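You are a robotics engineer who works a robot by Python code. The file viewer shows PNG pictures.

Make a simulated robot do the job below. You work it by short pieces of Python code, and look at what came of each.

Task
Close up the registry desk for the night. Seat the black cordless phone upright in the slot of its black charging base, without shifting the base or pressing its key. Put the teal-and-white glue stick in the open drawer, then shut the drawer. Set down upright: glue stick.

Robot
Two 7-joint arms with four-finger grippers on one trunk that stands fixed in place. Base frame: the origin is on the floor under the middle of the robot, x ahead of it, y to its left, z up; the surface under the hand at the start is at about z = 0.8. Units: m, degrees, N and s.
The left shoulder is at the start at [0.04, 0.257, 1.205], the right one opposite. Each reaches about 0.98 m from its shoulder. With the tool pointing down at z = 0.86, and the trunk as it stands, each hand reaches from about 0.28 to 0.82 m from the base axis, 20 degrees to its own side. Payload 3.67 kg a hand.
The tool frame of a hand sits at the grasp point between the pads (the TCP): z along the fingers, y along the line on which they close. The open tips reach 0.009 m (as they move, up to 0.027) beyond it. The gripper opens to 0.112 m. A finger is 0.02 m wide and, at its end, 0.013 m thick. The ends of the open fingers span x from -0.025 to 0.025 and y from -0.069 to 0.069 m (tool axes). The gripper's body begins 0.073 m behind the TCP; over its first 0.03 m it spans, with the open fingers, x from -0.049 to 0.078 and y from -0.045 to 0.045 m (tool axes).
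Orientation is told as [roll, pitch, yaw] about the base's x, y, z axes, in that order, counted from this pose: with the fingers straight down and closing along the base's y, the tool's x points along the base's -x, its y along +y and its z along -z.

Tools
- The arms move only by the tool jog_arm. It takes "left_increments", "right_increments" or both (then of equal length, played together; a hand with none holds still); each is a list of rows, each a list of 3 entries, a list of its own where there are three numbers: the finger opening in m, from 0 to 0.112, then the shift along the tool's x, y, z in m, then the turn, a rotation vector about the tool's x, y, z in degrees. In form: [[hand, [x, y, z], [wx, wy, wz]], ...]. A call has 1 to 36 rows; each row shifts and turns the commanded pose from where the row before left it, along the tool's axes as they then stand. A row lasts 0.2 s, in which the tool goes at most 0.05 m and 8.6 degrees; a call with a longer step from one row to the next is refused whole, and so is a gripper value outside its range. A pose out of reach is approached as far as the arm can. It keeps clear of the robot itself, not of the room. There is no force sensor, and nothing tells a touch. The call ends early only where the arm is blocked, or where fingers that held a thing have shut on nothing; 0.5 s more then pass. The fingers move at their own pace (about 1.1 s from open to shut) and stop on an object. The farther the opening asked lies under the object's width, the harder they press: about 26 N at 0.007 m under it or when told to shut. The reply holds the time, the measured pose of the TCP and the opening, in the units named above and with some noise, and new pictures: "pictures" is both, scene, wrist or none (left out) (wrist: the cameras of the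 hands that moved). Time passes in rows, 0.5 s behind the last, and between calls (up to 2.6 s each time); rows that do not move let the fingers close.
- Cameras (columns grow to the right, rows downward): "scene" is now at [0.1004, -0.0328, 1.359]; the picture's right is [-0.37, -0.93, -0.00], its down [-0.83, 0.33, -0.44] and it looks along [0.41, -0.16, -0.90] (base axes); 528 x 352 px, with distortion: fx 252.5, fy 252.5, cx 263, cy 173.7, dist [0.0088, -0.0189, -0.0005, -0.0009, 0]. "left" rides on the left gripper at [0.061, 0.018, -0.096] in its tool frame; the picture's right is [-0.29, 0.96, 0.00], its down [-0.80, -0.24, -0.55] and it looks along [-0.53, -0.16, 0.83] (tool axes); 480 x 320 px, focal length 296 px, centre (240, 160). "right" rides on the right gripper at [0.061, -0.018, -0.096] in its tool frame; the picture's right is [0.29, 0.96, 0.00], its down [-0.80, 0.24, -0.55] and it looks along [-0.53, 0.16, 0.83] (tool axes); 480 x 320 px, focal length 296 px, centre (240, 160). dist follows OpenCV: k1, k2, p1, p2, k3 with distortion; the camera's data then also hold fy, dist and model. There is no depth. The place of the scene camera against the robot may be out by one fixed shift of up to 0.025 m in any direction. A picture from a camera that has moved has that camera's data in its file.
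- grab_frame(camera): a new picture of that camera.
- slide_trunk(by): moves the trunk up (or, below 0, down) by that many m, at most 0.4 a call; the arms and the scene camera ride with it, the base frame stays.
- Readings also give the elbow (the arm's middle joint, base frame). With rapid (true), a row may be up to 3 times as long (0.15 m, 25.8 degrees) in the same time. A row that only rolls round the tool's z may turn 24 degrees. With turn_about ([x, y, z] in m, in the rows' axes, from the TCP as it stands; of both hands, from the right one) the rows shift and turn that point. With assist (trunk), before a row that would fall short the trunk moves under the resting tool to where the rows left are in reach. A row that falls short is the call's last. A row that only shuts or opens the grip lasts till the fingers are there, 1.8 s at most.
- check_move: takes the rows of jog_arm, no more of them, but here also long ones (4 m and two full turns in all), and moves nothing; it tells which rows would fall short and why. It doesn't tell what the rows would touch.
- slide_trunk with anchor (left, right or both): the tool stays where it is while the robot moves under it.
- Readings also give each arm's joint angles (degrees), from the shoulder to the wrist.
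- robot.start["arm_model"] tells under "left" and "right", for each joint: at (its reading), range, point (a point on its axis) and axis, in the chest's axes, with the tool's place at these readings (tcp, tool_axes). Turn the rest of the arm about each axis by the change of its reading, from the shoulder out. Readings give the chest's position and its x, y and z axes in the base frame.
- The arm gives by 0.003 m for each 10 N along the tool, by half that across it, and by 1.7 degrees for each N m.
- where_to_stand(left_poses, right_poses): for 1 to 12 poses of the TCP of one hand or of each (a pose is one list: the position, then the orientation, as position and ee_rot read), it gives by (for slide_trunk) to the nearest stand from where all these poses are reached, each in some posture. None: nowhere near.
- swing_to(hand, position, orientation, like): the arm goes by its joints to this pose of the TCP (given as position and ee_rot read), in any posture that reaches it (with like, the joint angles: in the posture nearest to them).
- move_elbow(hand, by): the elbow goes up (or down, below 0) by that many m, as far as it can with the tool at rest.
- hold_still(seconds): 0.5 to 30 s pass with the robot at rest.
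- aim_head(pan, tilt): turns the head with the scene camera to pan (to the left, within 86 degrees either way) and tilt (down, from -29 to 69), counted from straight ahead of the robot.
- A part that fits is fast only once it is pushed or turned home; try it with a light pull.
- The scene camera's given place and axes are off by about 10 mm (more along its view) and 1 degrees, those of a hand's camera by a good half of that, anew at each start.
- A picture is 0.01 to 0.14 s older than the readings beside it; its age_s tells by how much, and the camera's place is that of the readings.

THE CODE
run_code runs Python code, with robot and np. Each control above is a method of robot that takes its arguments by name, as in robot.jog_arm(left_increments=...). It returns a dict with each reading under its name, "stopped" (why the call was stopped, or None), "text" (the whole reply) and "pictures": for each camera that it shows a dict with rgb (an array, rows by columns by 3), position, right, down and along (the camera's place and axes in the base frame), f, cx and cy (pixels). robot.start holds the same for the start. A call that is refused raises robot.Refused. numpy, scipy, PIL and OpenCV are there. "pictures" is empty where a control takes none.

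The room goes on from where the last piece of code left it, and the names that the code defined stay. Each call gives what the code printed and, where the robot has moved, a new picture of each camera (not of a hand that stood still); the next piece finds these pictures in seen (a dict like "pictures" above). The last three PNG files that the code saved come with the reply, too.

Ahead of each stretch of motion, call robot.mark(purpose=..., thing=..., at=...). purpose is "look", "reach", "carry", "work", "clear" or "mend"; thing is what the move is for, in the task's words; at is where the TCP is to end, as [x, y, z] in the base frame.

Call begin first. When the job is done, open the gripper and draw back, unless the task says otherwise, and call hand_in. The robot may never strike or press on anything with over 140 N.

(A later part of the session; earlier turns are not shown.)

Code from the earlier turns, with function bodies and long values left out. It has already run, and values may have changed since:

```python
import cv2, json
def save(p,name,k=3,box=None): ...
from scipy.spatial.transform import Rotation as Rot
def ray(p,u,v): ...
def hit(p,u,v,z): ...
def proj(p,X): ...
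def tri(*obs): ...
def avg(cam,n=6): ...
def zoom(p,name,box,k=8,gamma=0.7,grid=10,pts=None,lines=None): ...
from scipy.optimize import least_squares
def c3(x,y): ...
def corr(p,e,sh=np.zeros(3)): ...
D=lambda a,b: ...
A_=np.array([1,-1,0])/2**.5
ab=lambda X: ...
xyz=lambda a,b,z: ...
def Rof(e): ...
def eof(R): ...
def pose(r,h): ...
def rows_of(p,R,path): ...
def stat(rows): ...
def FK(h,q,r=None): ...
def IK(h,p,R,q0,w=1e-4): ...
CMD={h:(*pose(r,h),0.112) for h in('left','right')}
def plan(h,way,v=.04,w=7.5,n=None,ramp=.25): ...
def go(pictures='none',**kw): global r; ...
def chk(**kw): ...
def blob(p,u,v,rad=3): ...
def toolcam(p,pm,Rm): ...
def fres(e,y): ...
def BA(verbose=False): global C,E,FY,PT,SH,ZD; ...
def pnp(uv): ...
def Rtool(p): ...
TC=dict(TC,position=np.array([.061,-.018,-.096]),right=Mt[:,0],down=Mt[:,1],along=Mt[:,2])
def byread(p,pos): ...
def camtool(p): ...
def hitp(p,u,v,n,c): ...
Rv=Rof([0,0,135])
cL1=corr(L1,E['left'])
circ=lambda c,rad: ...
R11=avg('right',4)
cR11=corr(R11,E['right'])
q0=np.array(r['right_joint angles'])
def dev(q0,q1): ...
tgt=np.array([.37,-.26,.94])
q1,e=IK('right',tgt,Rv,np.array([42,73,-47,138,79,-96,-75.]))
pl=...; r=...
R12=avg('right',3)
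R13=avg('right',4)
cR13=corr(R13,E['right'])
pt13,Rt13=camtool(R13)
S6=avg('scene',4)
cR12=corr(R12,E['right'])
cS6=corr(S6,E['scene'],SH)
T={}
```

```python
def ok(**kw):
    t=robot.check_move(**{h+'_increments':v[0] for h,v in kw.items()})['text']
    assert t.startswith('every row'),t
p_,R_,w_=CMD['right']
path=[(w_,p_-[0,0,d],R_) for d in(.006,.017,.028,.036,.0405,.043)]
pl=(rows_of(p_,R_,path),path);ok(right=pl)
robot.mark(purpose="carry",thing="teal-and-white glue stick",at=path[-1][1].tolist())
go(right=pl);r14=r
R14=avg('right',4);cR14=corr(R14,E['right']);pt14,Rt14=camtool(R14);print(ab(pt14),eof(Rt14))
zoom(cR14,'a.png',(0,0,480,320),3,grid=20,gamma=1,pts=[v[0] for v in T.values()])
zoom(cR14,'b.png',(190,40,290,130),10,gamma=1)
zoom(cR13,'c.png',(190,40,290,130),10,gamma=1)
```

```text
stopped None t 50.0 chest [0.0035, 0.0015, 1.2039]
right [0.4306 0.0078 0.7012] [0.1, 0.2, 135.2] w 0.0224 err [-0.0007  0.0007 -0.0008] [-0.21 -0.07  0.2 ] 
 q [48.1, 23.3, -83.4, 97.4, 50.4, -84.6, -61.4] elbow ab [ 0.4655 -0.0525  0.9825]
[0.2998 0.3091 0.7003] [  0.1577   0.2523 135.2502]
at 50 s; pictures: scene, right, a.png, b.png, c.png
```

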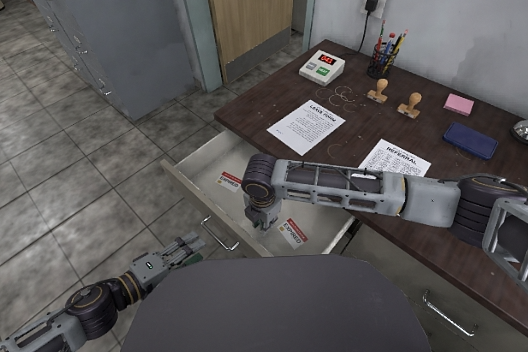

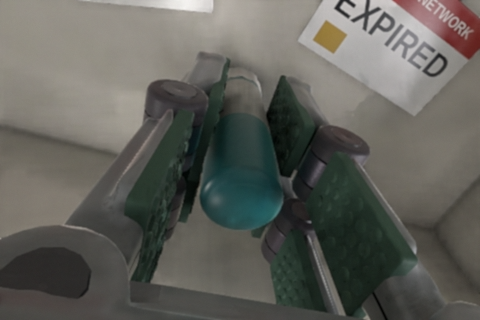

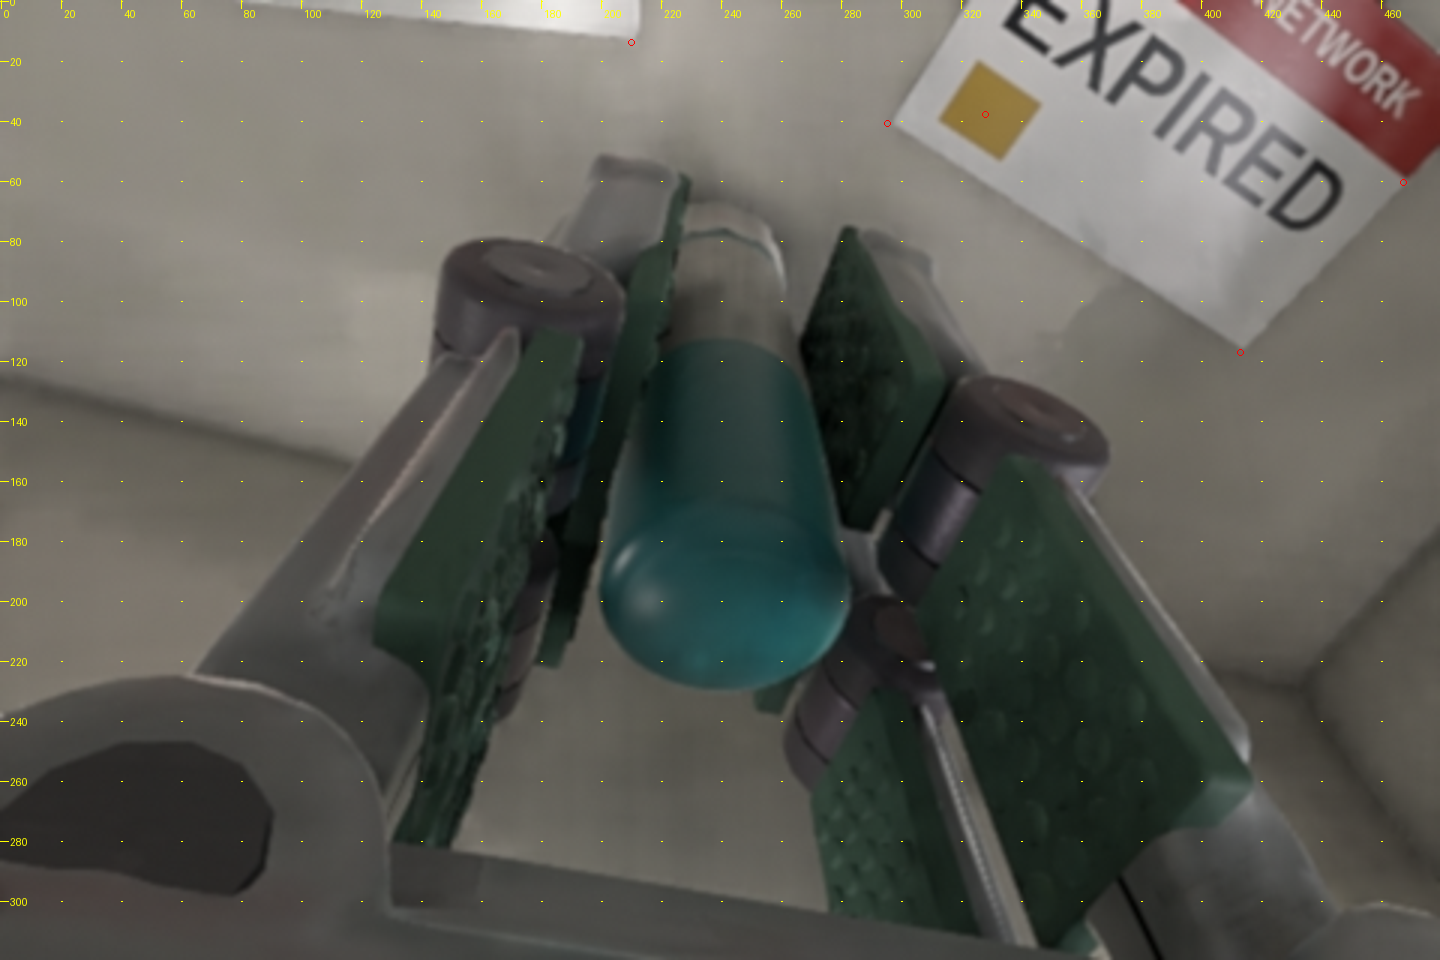

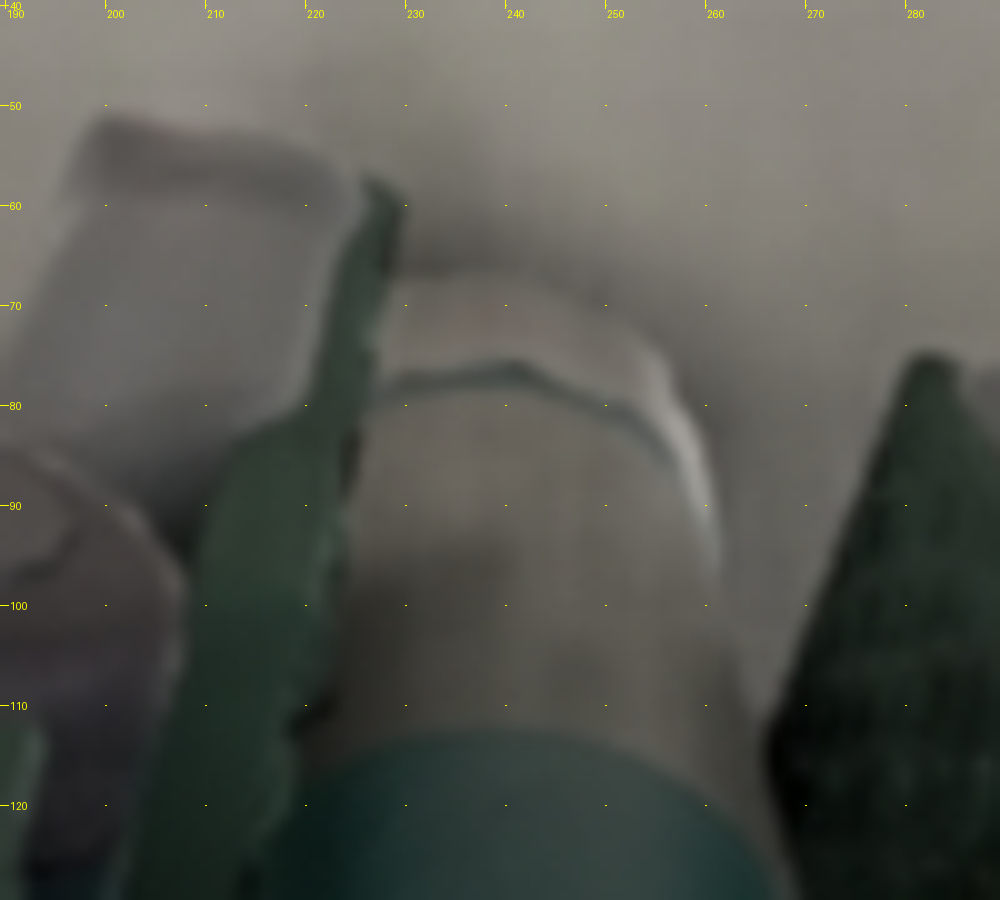

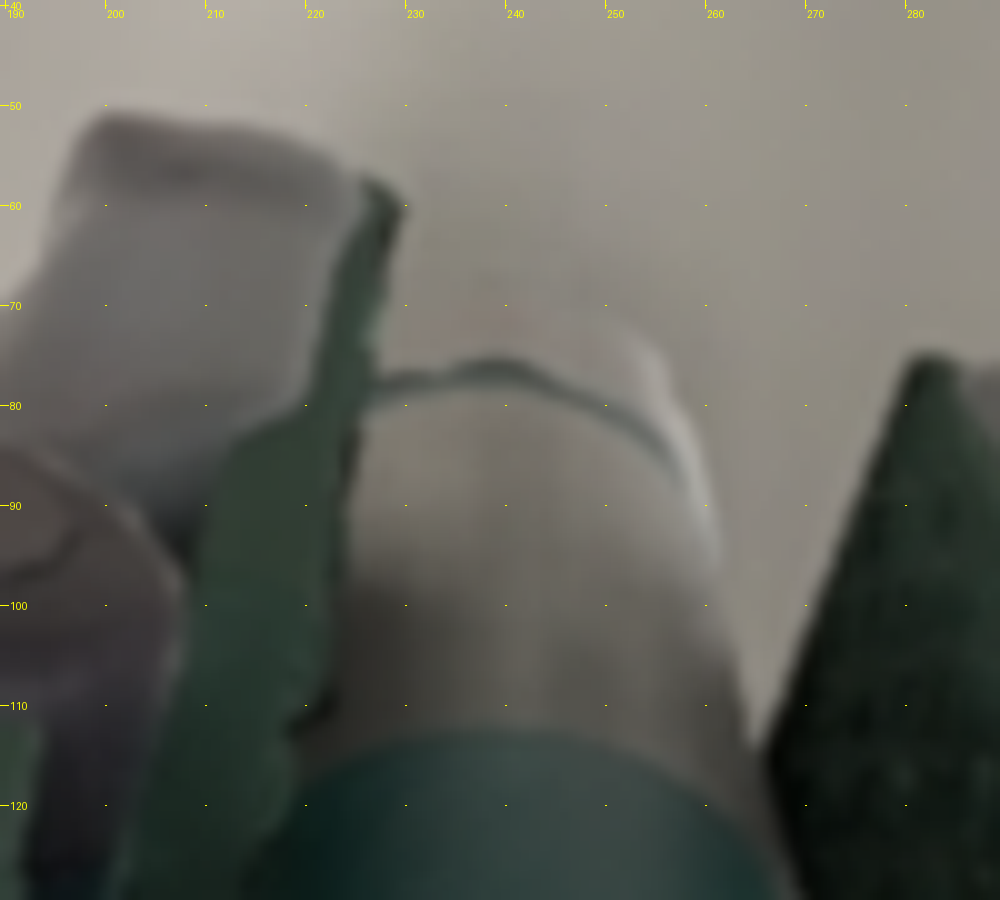

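```python
for z in(.632,.634,.636,.638): print(z,np.linalg.norm(hit(cR14,*c3(1243,349),z)-hit(cR14,*c3(893,123),z)))
print('foot z',pt14[2]-.066)
def shift(a,b,box):
    g=[cv2.Laplacian(cv2.GaussianBlur(np.log(x['rgbf'][...,0]+5).astype(np.float32),(0,0),1.2),cv2.CV_32F)[box[1]:box[3],box[0]:box[2]].copy() for x in(a,b)]
    W=np.eye(2,3,dtype=np.float32);cc,W=cv2.findTransformECC(g[0],g[1],W,cv2.MOTION_TRANSLATION);return W[:,2],round(cc,2)
for bx in[(205,205,250,236),(222,105,262,125),(230,72,256,88)]: print(shift(R13,R14,bx),shift(R11,R13,bx))
```

```text
0.632 0.0867540138498802
0.634 0.08568971826087869
0.636 0.08462542267187725
0.638 0.08356112708287586
foot z 0.6342821996109118
(array([ 0.0703, -0.1663], dtype=float32), 0.98) (array([-1.0926,  1.1881], dtype=float32), 0.53)
(array([-0.0679,  0.0209], dtype=float32), 0.96) (array([ 0.3691, -0.0588], dtype=float32), 0.86)
(array([0.229 , 0.3446], dtype=float32), 0.96) (array([ 0.0449, -0.0021], dtype=float32), 0.94)
at 50 s; pictures: none, as the robot has not moved
```

```python
p_,R_,w_=CMD['right']
CMD['right']=(p_,R_,.052)
pe=xyz(.41,.11,.93)
pl=plan('right',[(p_+[0,0,.085],R_,.052),(xyz(.315,.275,.875),R_,.052),(pe,R_,.052)],v=.032)
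path=[(.03,p_,R_),(.052,p_,R_)]+pl[1];pl=(rows_of(p_,R_,path),path);ok(right=pl)
robot.mark(purpose="clear",thing="teal-and-white glue stick",at=pe.tolist())
go(right=pl);r15=r
S7=avg('scene',5);cS7=corr(S7,E['scene'],SH)
GD=xyz(.30,.31,.636)
zoom(cS7,'a.png',(180,170,320,270),9,lines=[circ(GD,.0125),circ(GD+[0,0,.093],.0125)])
L2=avg('left',4);zoom(L2,'b.png',(130,0,340,200),6,gamma=.7)
```

```text
stopped None t 54.8 chest [0.0031, 0.0008, 1.2034]
right [ 0.3682 -0.2134  0.9293] [0.1, 0.2, 135.2] w 0.0524 err [ 0.0005 -0.0013 -0.0007] [-0.21 -0.07  0.2 ] 
 q [51.3, 66.2, -59.8, 138.1, 75.5, -97.0, -68.1] elbow ab [ 0.5291 -0.272   1.1108]
at 55 s; pictures: scene, right, a.png, b.png
```

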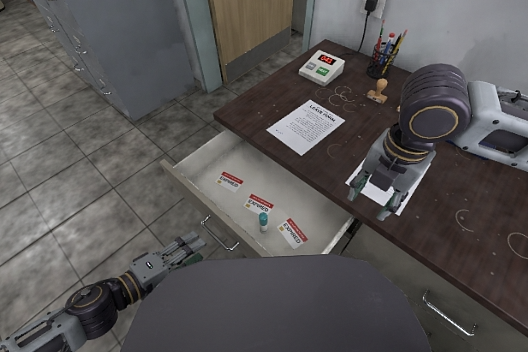

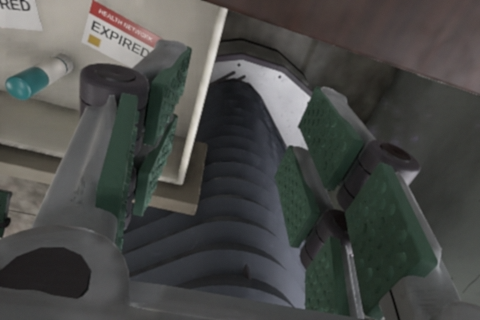

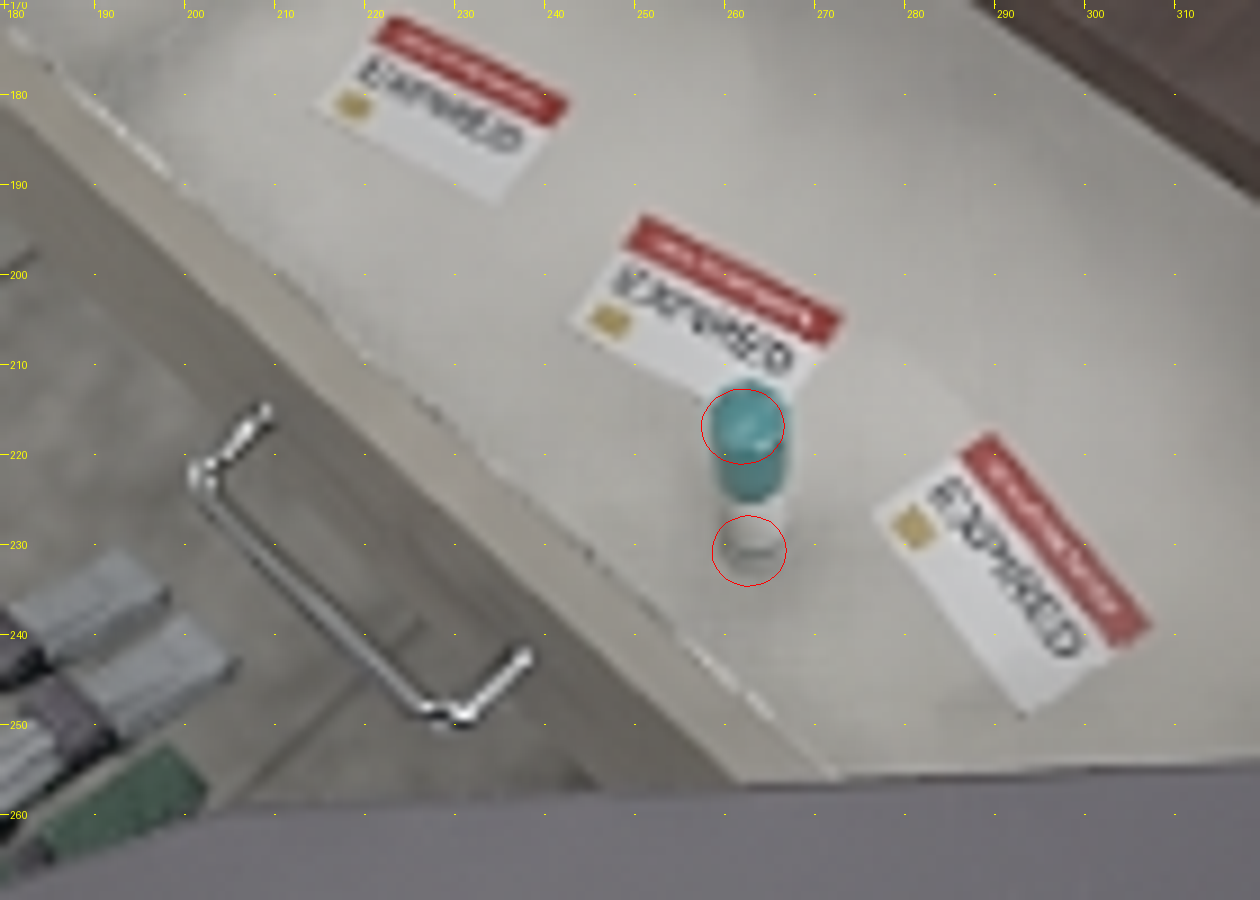

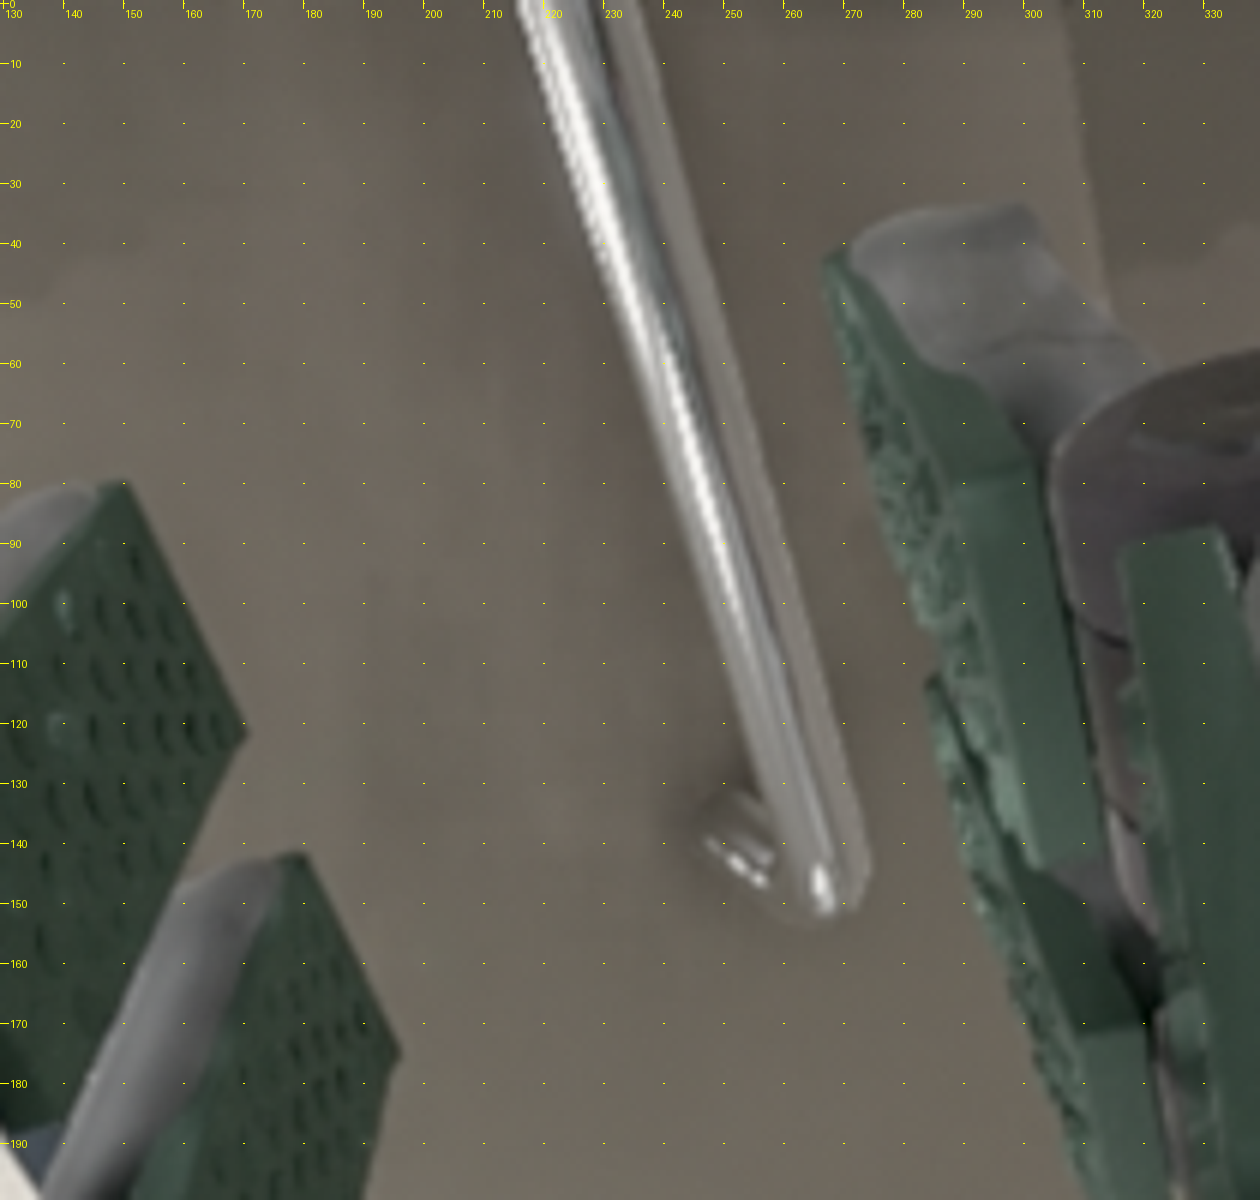

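```python
Ml=np.stack([[-.2873,.9578,0],[-.7975,-.2392,-.5538],[-.5304,-.1591,.8326]],1)
TL=dict(TC,position=np.array([.061,.018,-.096]),right=Ml[:,0],down=Ml[:,1],along=Ml[:,2])
FL=[(.112,.0092,[c3(*q) for q in[(180,366),(268,492),(304,547),(377,645),(1120,70),(1130,247),(1134,324),(1139,458)]]),
    (.0465,.0262,[(150.7,79.8),(170.8,121.5),(180,141.5),(196.5,175),(266.3,42.5),None,(283.3,112.5),None])]
def fl(x):
    c=corr(TL,x[:6]);out=list(x[:6]/[.0035,.0035,.005,.007,.007,.007])+[x[6]/.001]
    for j,(w,zt,uv) in enumerate(FL):
        X=[[xx,sg*(w/2+.0004),zt+j*x[6]] for sg in(-1,1) for xx in(.025,.0051,-.0051,-.025)]
        for a,b in zip(proj(c,np.array(X)),uv):
            if b is not None: out+=list((a-b)/.8)
    return np.array(out)
so=least_squares(fl,np.zeros(7));print(so.x,so.cost,E['left']);EL=so.x[:6]
def camtoolL(p):
    R=Rot.from_matrix(np.stack([p['right'],p['down'],p['along']],1)@Ml.T).as_matrix();return p['position']-R@TL['position'],R
pl_,Rl_=camtoolL(L2);print(ab(pl_),ab(np.array(r['left_position'])),ab(CMD['left'][0]))
for e in(EL,E['left']):
    cL2=corr(L2,e)
    X,er=tri((cL2,266.5,146.5),(cS7,201.5,222.3));print('corner',ab(X),er,Rl_.T@(X-pl_))
    for q in[(225,0),(249.3,80),(264.5,135)]:
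        Y=hitp(cL2,*q,A_,X@A_);print(ab(Y),Rl_.T@(Y-pl_))
    print('root',ab(tri((cL2,251,138),(cS7,209,215.3))[0]))
print('tips by scene',[ab(hit(cS7,*q,(pl_+Rl_@[0,-.028,.026])[2])) for q in[(192.8,230.8),(205.8,243.5)]],[ab(pl_+Rl_@[x,-.028,.026]) for x in(-.025,.025)])
R15=avg('right',3);cR15=corr(R15,E['right'])
zoom(cR15,'a.png',(0,0,260,240),5,gamma=.8,lines=[[xyz(a,b,.75) for a in(.23,.44)] for b in(.12,)]+[[xyz(.44,b,ZD) for b in(-.1,.3)]]+[[xyz(.211,b,.7635) for b in(.05,.4)]])
```

```text
[ 0.0048  0.0032  0.0091 -0.0026  0.0081  0.0105  0.0001] 13.445421596813713 [ 0.004   0.0019  0.011  -0.0041  0.0069  0.0093]
[0.1053 0.3786 0.737 ] [0.1063 0.3796 0.738 ] [0.105  0.378  0.7359]
corner [0.1849 0.4392 0.6909] [0.0013, 0.0013] [-0.0608  0.0084  0.0915]
[0.1849 0.341  0.6896] [0.0374 0.0097 0.0923]
[0.1849 0.3876 0.689 ] [-0.0092  0.0102  0.0924]
[0.1849 0.4285 0.6896] [-0.0501  0.0096  0.0921]
root [0.2134 0.4421 0.6903]
corner [0.1849 0.4381 0.6921] [0.0018, 0.0018] [-0.0596  0.0074  0.091 ]
[0.1849 0.3406 0.6907] [0.0378 0.0087 0.0918]
[0.1849 0.3866 0.6901] [-0.0082  0.0092  0.0919]
[0.1849 0.4269 0.6907] [-0.0484  0.0086  0.0916]
root [0.2133 0.441  0.6914]
tips by scene [array([0.1452, 0.4066, 0.7515]), array([0.146 , 0.356 , 0.7515])] [array([0.1406, 0.4036, 0.7515]), array([0.1406, 0.3536, 0.7516])]
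at 55 s; pictures: a.png
```

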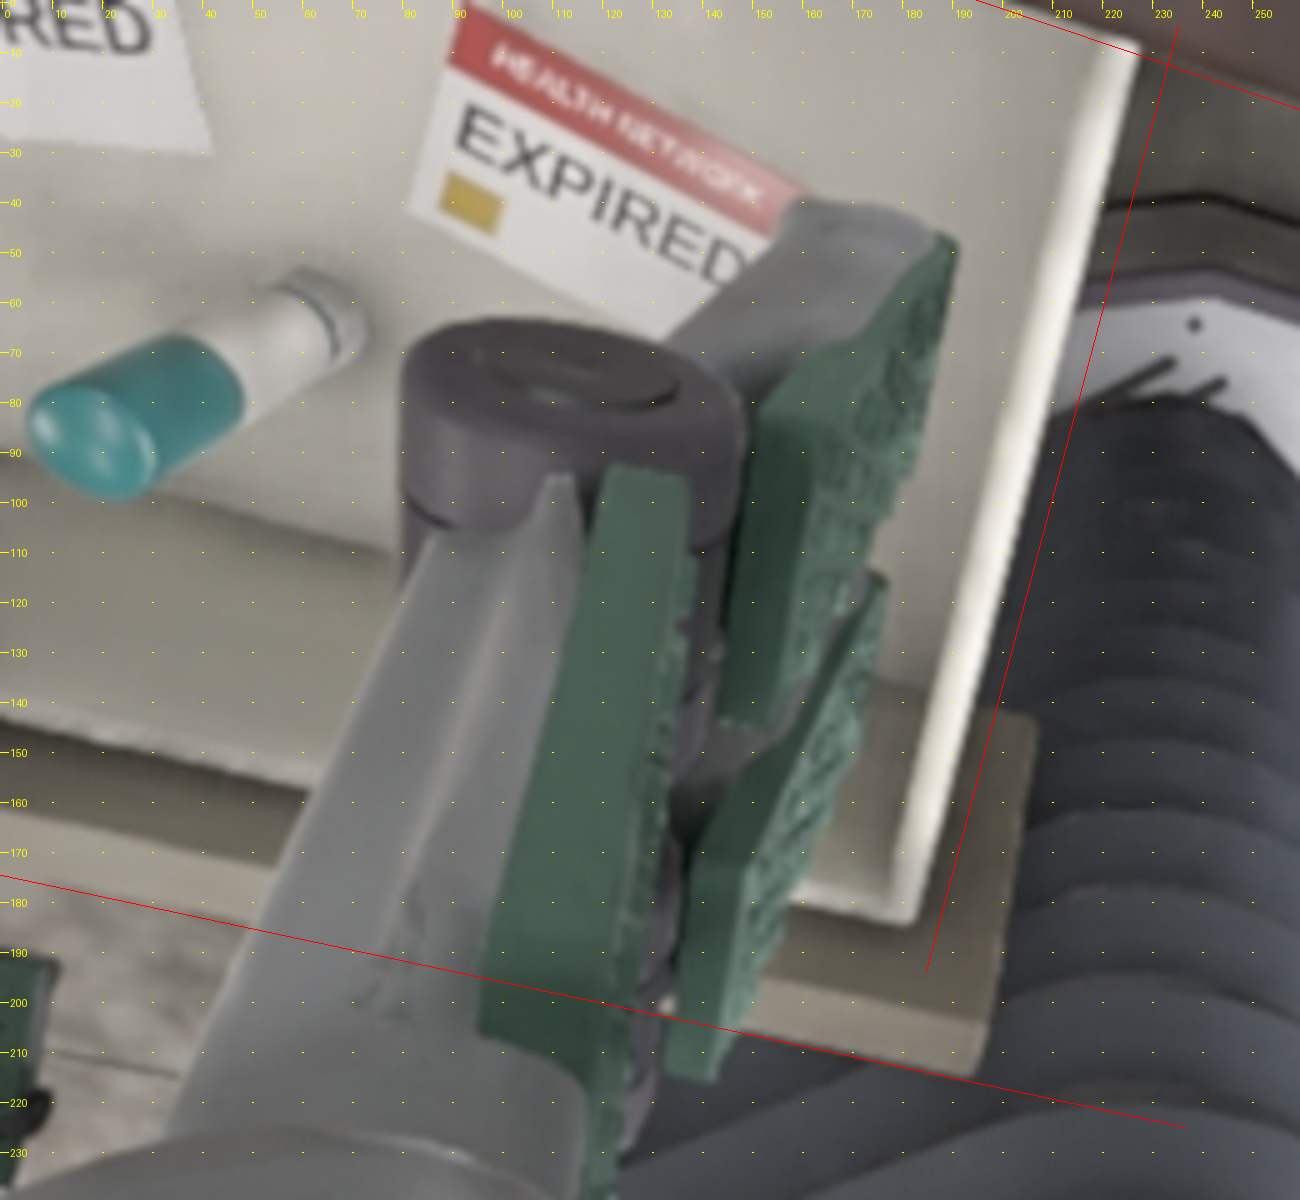

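```python
p_,R_,w_=CMD['left']
phd=p_+R_@np.array([-.002,.010,.075])
pl=plan('left',[(p_+R_@np.array([-.002,.010,.045]),R_,.029),(phd,R_,.029)],v=.017)
stat(pl[0])
full=pl[1]+[(.02,phd+A_*t,R_) for t in np.linspace(.012,.24,20)]
ok(left=(rows_of(p_,R_,full),full))
robot.mark(purpose="reach",thing="drawer handle",at=phd.tolist())
go(left=pl)
L3=avg('left',4);cL3=corr(L3,EL);zoom(cL3,'a.png',(0,0,480,320),3,grid=20,lines=[[xyz(.213,.441,.69),xyz(.184,.439,.69),xyz(.184,.32,.69)]])
S8=avg('scene',4);zoom(S8,'b.png',(160,170,300,270),9)
```

```text
6 rows; max 0.0169 0.0
stopped None t 56.3 chest [0.0035, 0.0006, 1.2034]
left [0.3891 0.1507 0.6973] [-65.3, 0.1, 44.9] w 0.03 err [0.0011 0.0013 0.0021] [-0.28 -0.14 -0.1 ] 
 q [-21.1, 53.4, -33.9, 114.6, -41.0, 0.4, 158.4] elbow ab [-0.3829  0.3618  0.9857]
at 56 s; pictures: scene, left, a.png, b.png
```

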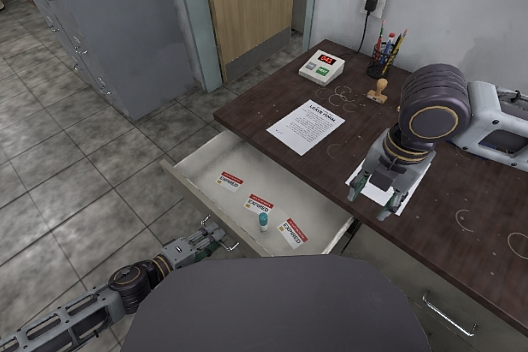

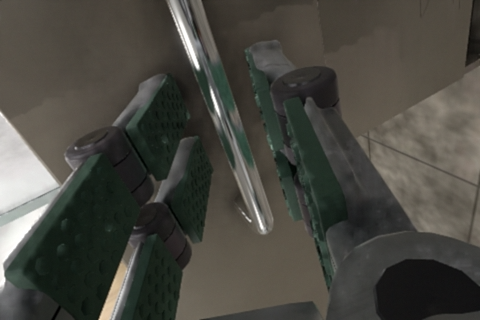

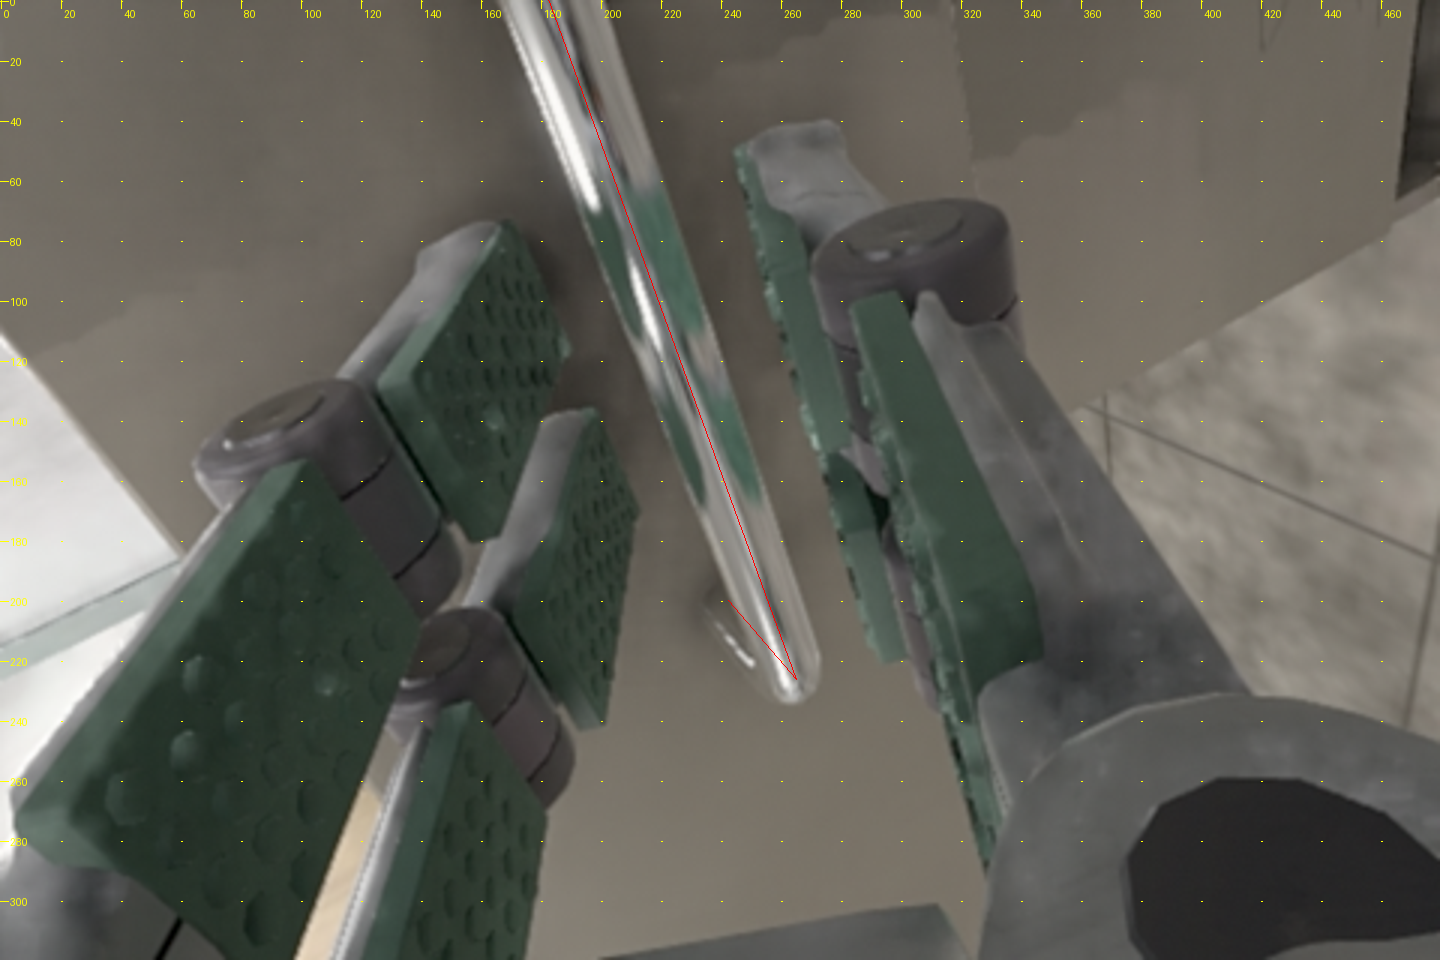

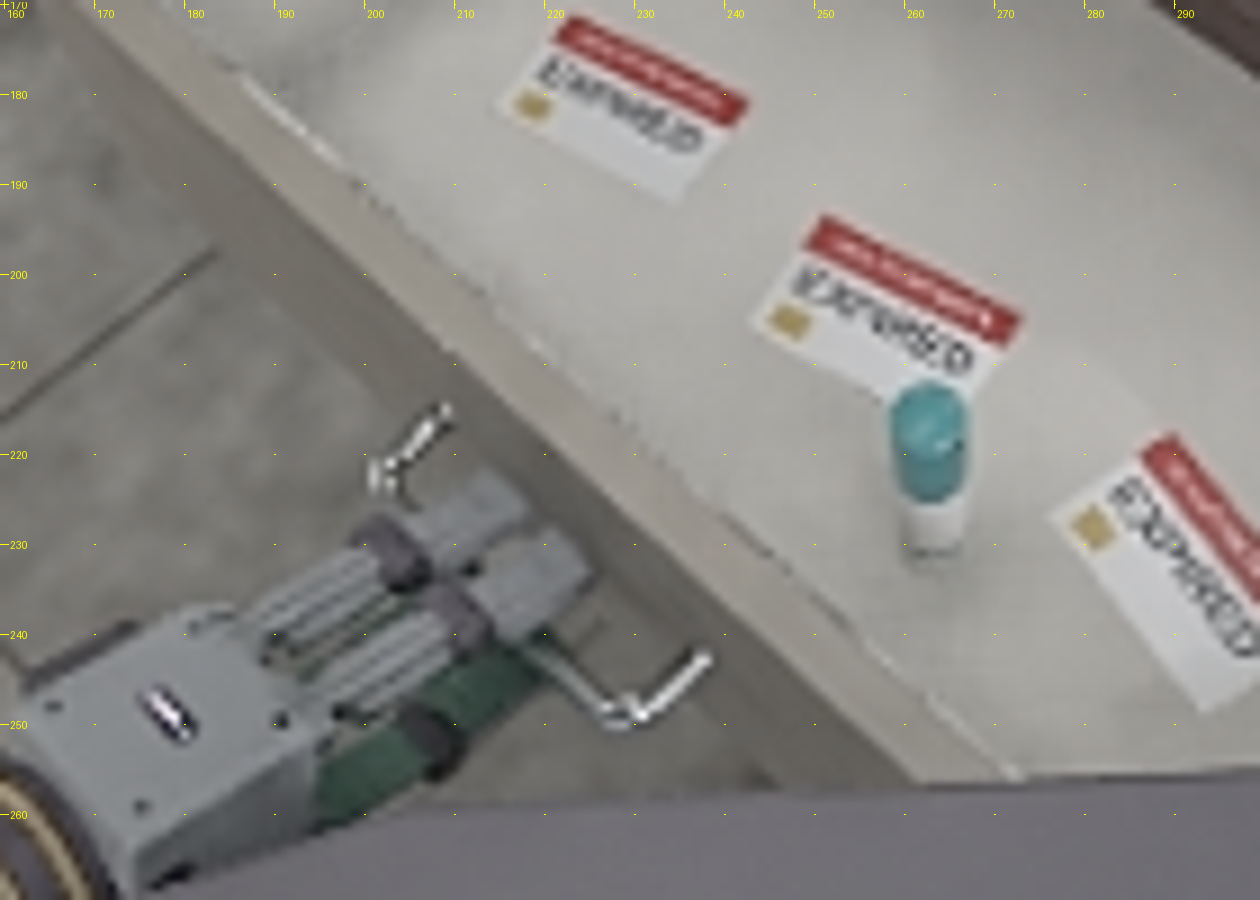

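```python
pl3,Rl3=camtoolL(L3);hb=Rl3.T@(hitp(cL3,*c3(659,300),A_,.184)-pl3);print('bar in tool',hb,ab(pl3))
assert abs(hb[1])<.004
p_,R_,w_=CMD['left']
p1=p_+R_@np.array([0,hb[1],0])
path=[(.014,p1,R_),(.002,p1,R_)]
CMD['left']=(p1,R_,.002)
pp=plan('left',[(p1+.172*A_,R_,.002)],n=16,ramp=.28)
path+=pp[1];pl=(rows_of(p_,R_,path),path);stat(pl[0]);ok(left=pl)
robot.mark(purpose="work",thing="drawer",at=(p1+.229*A_).tolist())
go(left=pl);pH0=p1
S9=avg('scene',5);cS9=corr(S9,E['scene'],SH)
zoom(cS9,'a.png',(220,130,360,230),9,lines=[circ(GD+.172*A_,.0125),circ(GD+.172*A_+[0,0,.093],.0125)])
R16=avg('right',3);cR16=corr(R16,E['right']);zoom(cR16,'b.png',(0,0,480,200),3,grid=20,lines=[[xyz(.383,b,.7635) for b in(.05,.4)]])
```

```text
bar in tool [0.0123 0.0013 0.0167] [0.1694 0.3798 0.6982]
18 rows; max 0.0149 0.0
stopped None t 60.4 chest [0.0038, -0.0011, 1.2028]
left [0.5093 0.0296 0.6967] [-65.1, 0.3, 45.0] w 0.0096 err [0.0001 0.0014 0.0027] [-0.28  0.14  0.  ] 
 q [17.4, 41.6, -64.4, 100.4, -17.3, -11.8, 146.0] elbow ab [-0.234   0.4286  0.9421]
at 60 s; pictures: scene, left, a.png, b.png
```

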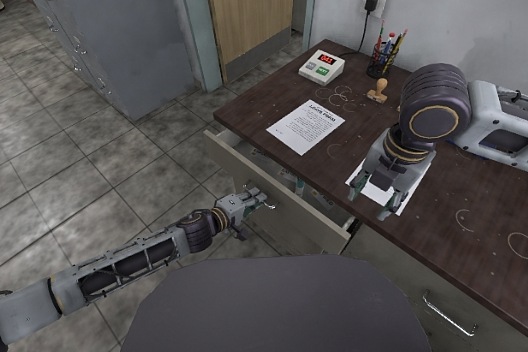

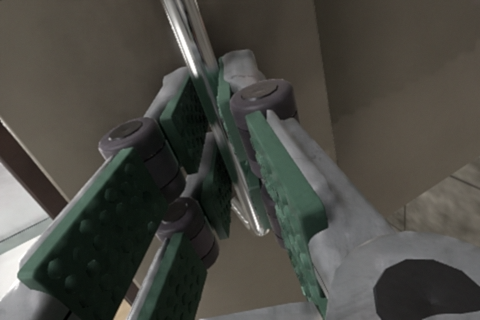

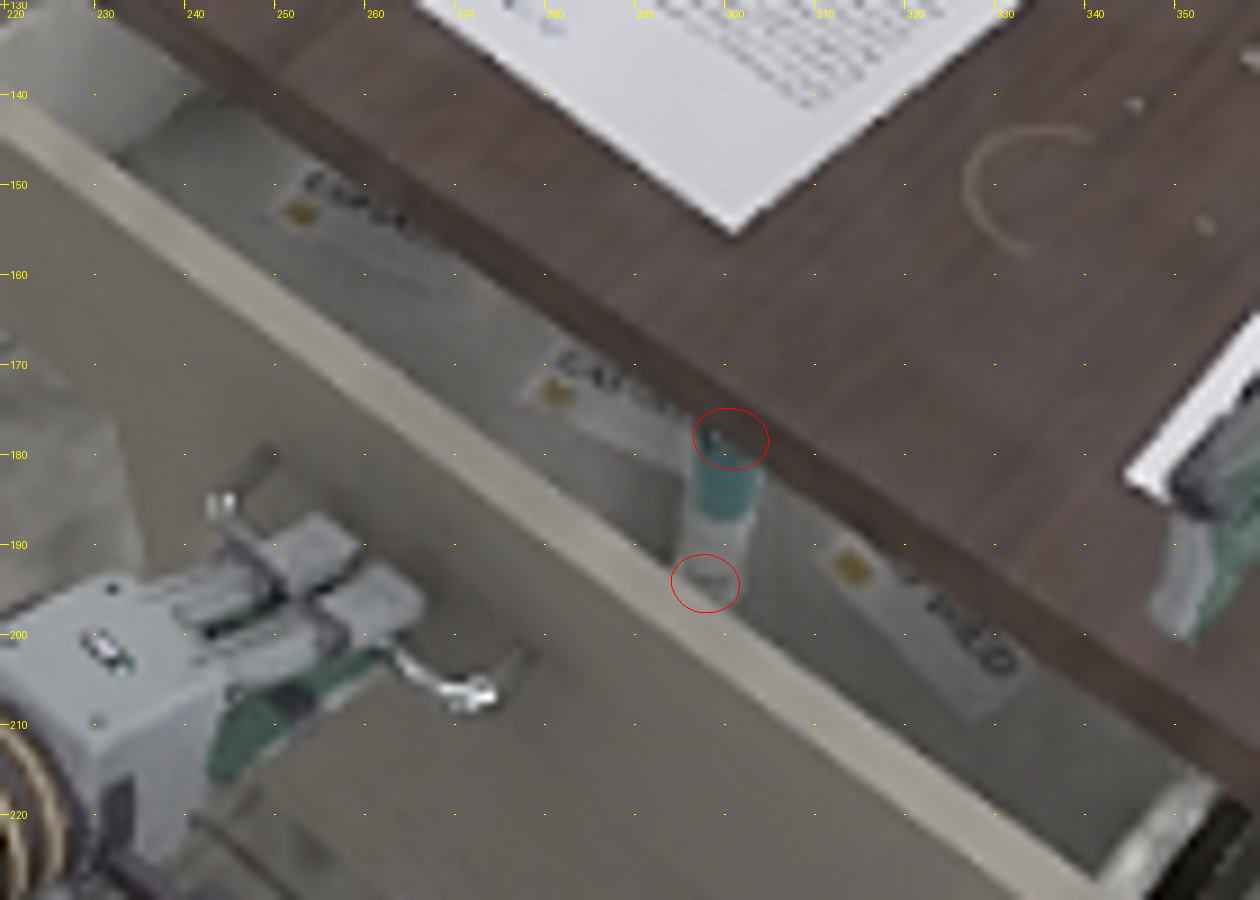

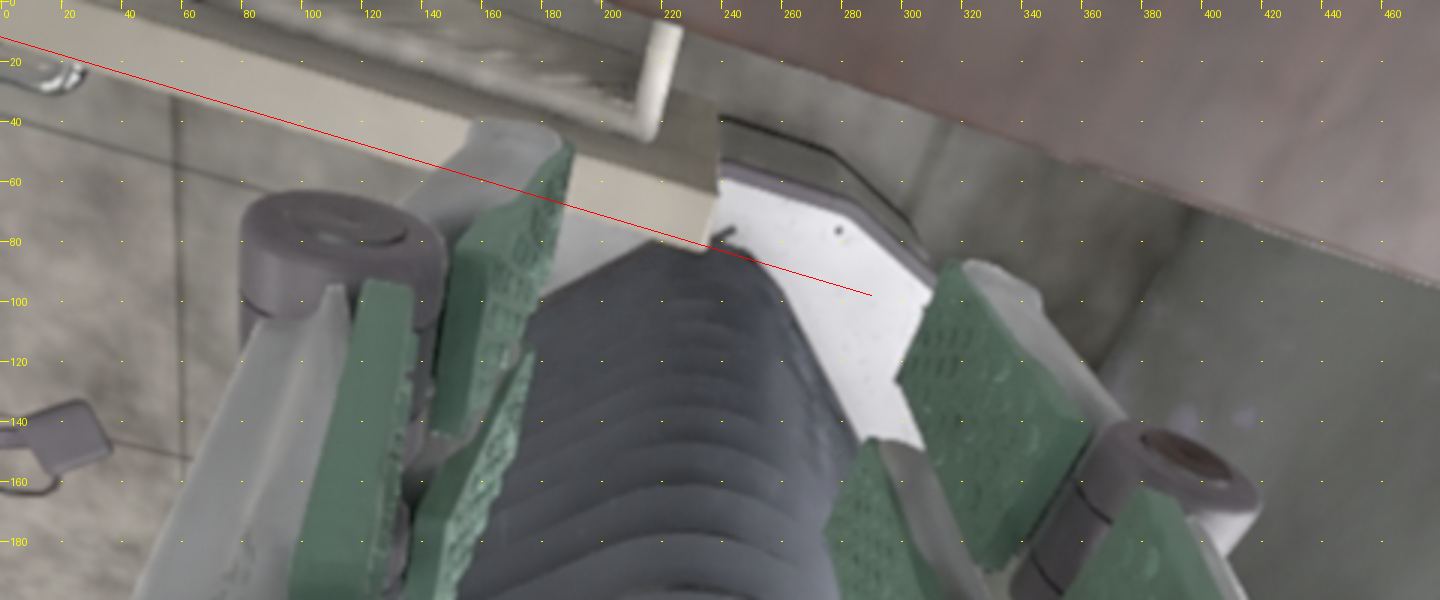

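```python
p_,R_,w_=CMD['left'];e0=(np.array(r['left_position'])-p_)@A_
path=[(w_,p_+A_*d,R_) for d in(.003,.010,.019,.028,.037,.045,.051,.056,.060,.063,.065)]
pl=(rows_of(p_,R_,path),path);ok(left=pl)
robot.mark(purpose="work",thing="drawer",at=path[-1][1].tolist())
go(left=pl);print('lag along push',(np.array(r['left_position'])-CMD['left'][0])@A_-e0)
S10=avg('scene',5);cS10=corr(S10,E['scene'],SH)
zoom(cS10,'a.png',(190,100,500,350),4.5,grid=20,gamma=.6)
L4=avg('left',3);zoom(L4,'b.png',(0,0,480,320),3,grid=20,gamma=.6)
```

```text
stopped None t 63.0 chest [0.0035, 0.0006, 1.2048]
left [ 0.5543 -0.0164  0.6967] [-65.2, 0.3, 44.8] w 0.0096 err [-0.0009  0.0014  0.0027] [-0.35  0.07 -0.2 ] 
 q [26.6, 34.0, -70.2, 91.7, -14.7, -13.0, 147.2] elbow ab [-0.1724  0.4353  0.9359]
lag along push -0.0006532829120241257
at 63 s; pictures: scene, left, a.png, b.png
```

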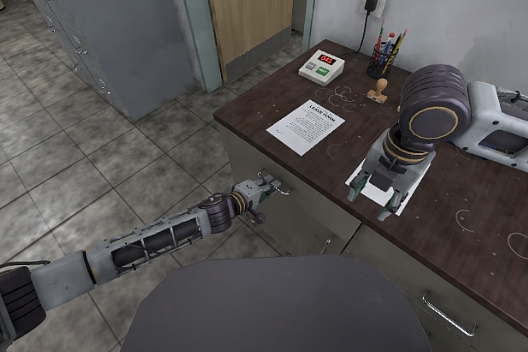

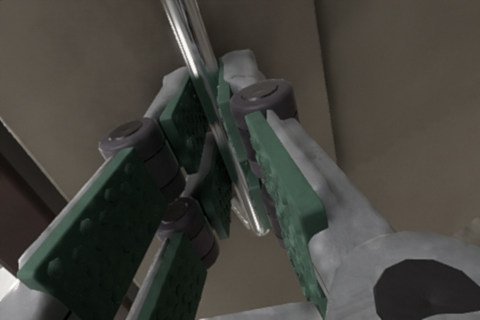

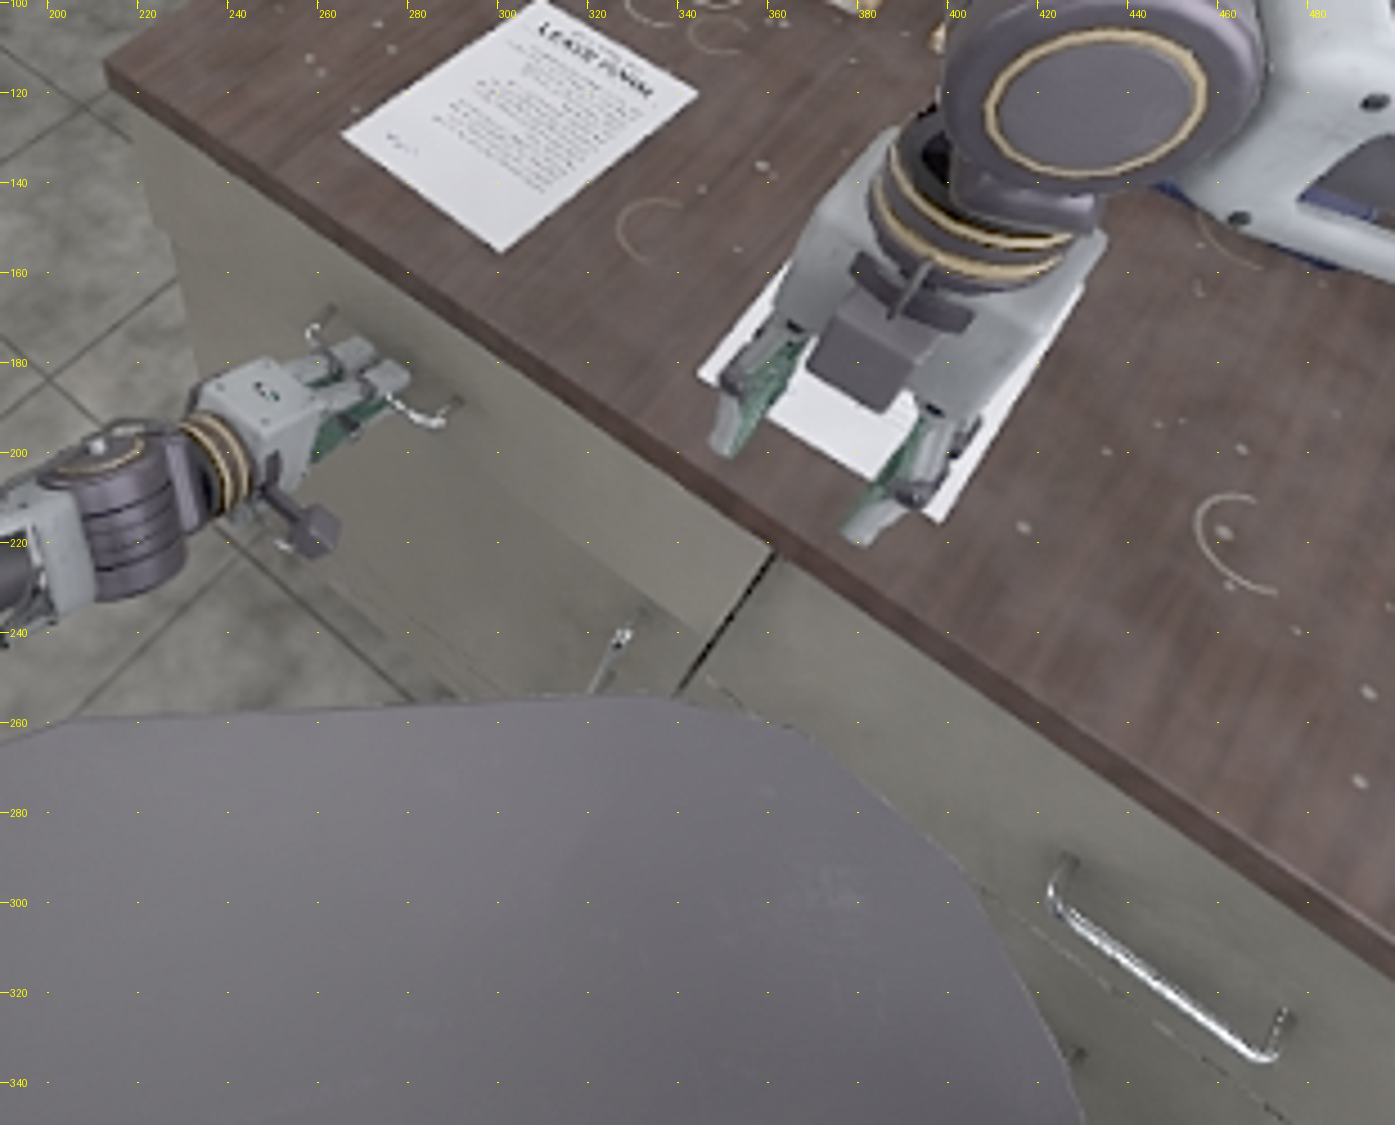

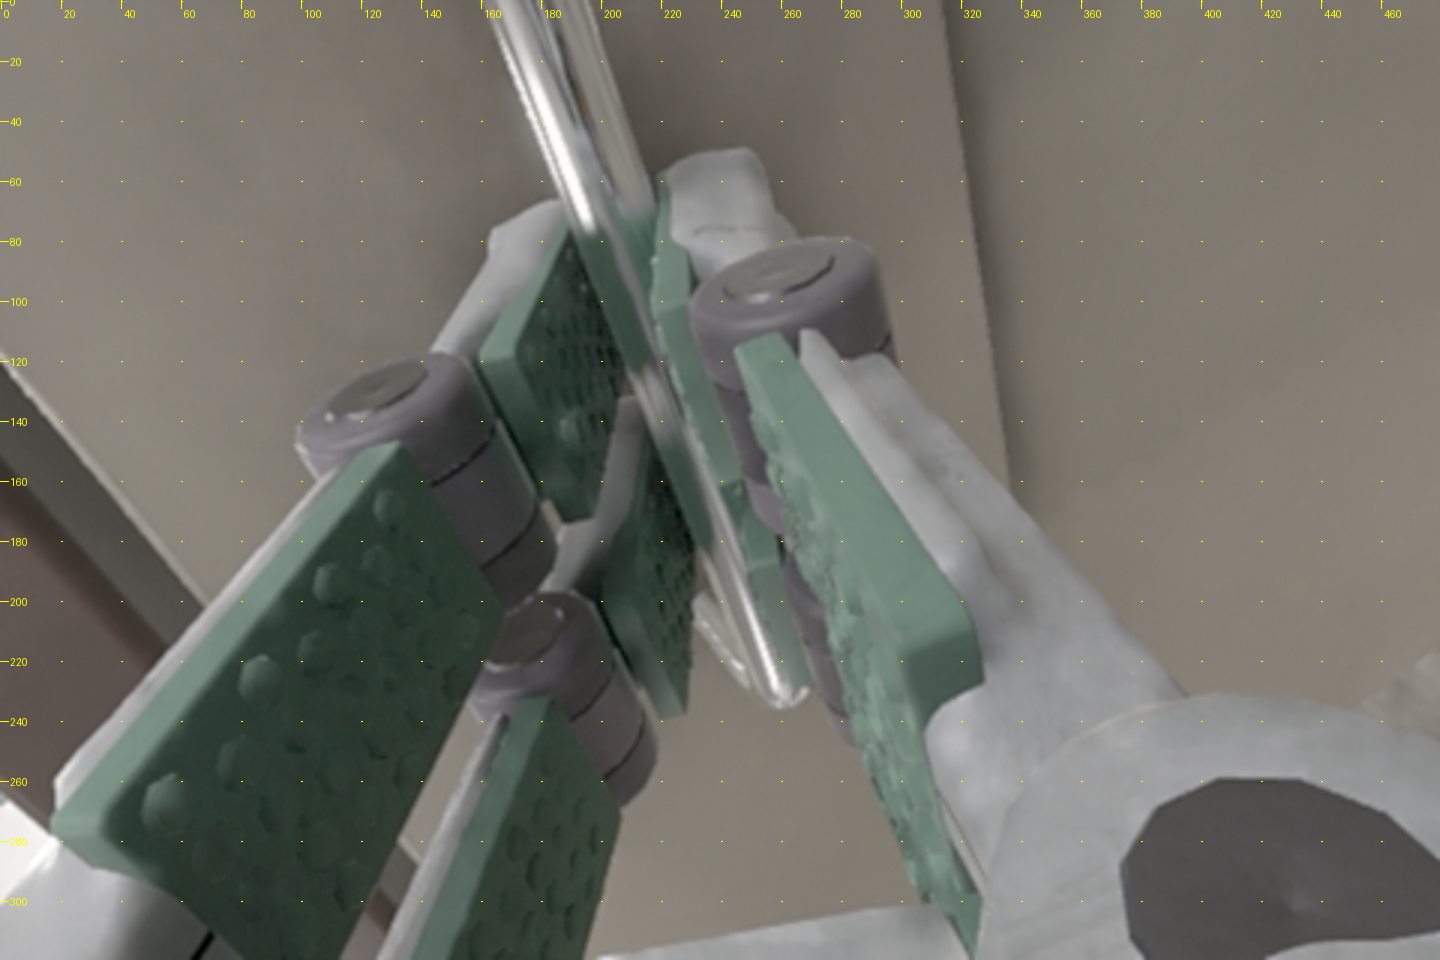

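```python
p_,R_,w_=CMD['left'];pb4=np.array(r['left_position'])
path=[(w_,p_+A_*d,R_) for d in(.002,.005,.007)]
pl=(rows_of(p_,R_,path),path);ok(left=pl)
robot.mark(purpose="work",thing="drawer",at=path[-1][1].tolist())
go(left=pl);print('moved',(np.array(r['left_position'])-pb4)@A_,'lag along push',(np.array(r['left_position'])-CMD['left'][0])@A_-e0)
S11=avg('scene',5);cS11=corr(S11,E['scene'],SH)
zoom(cS11,'a.png',(190,100,400,280),6.5,grid=20,gamma=.6)
L5=avg('left',3);zoom(L5,'b.png',(0,0,480,320),3,grid=20,gamma=.6)
print(ab(L5['position']-L4['position']))
```

```text
stopped None t 63.8 chest [0.0033, 0.0005, 1.2048]
left [ 0.5601 -0.0206  0.6964] [-65.2, 0.2, 45.0] w 0.0096 err [-0.      0.0021  0.0024] [-0.28  0.    0.  ] 
 q [27.2, 32.9, -70.4, 90.6, -14.4, -13.0, 147.0] elbow ab [-0.1612  0.434   0.9328]
moved 0.007071067811865493 lag along push -0.0005822151001585998
[ 0.007  -0.0004 -0.0012]
at 64 s; pictures: scene, left, a.png, b.png
```

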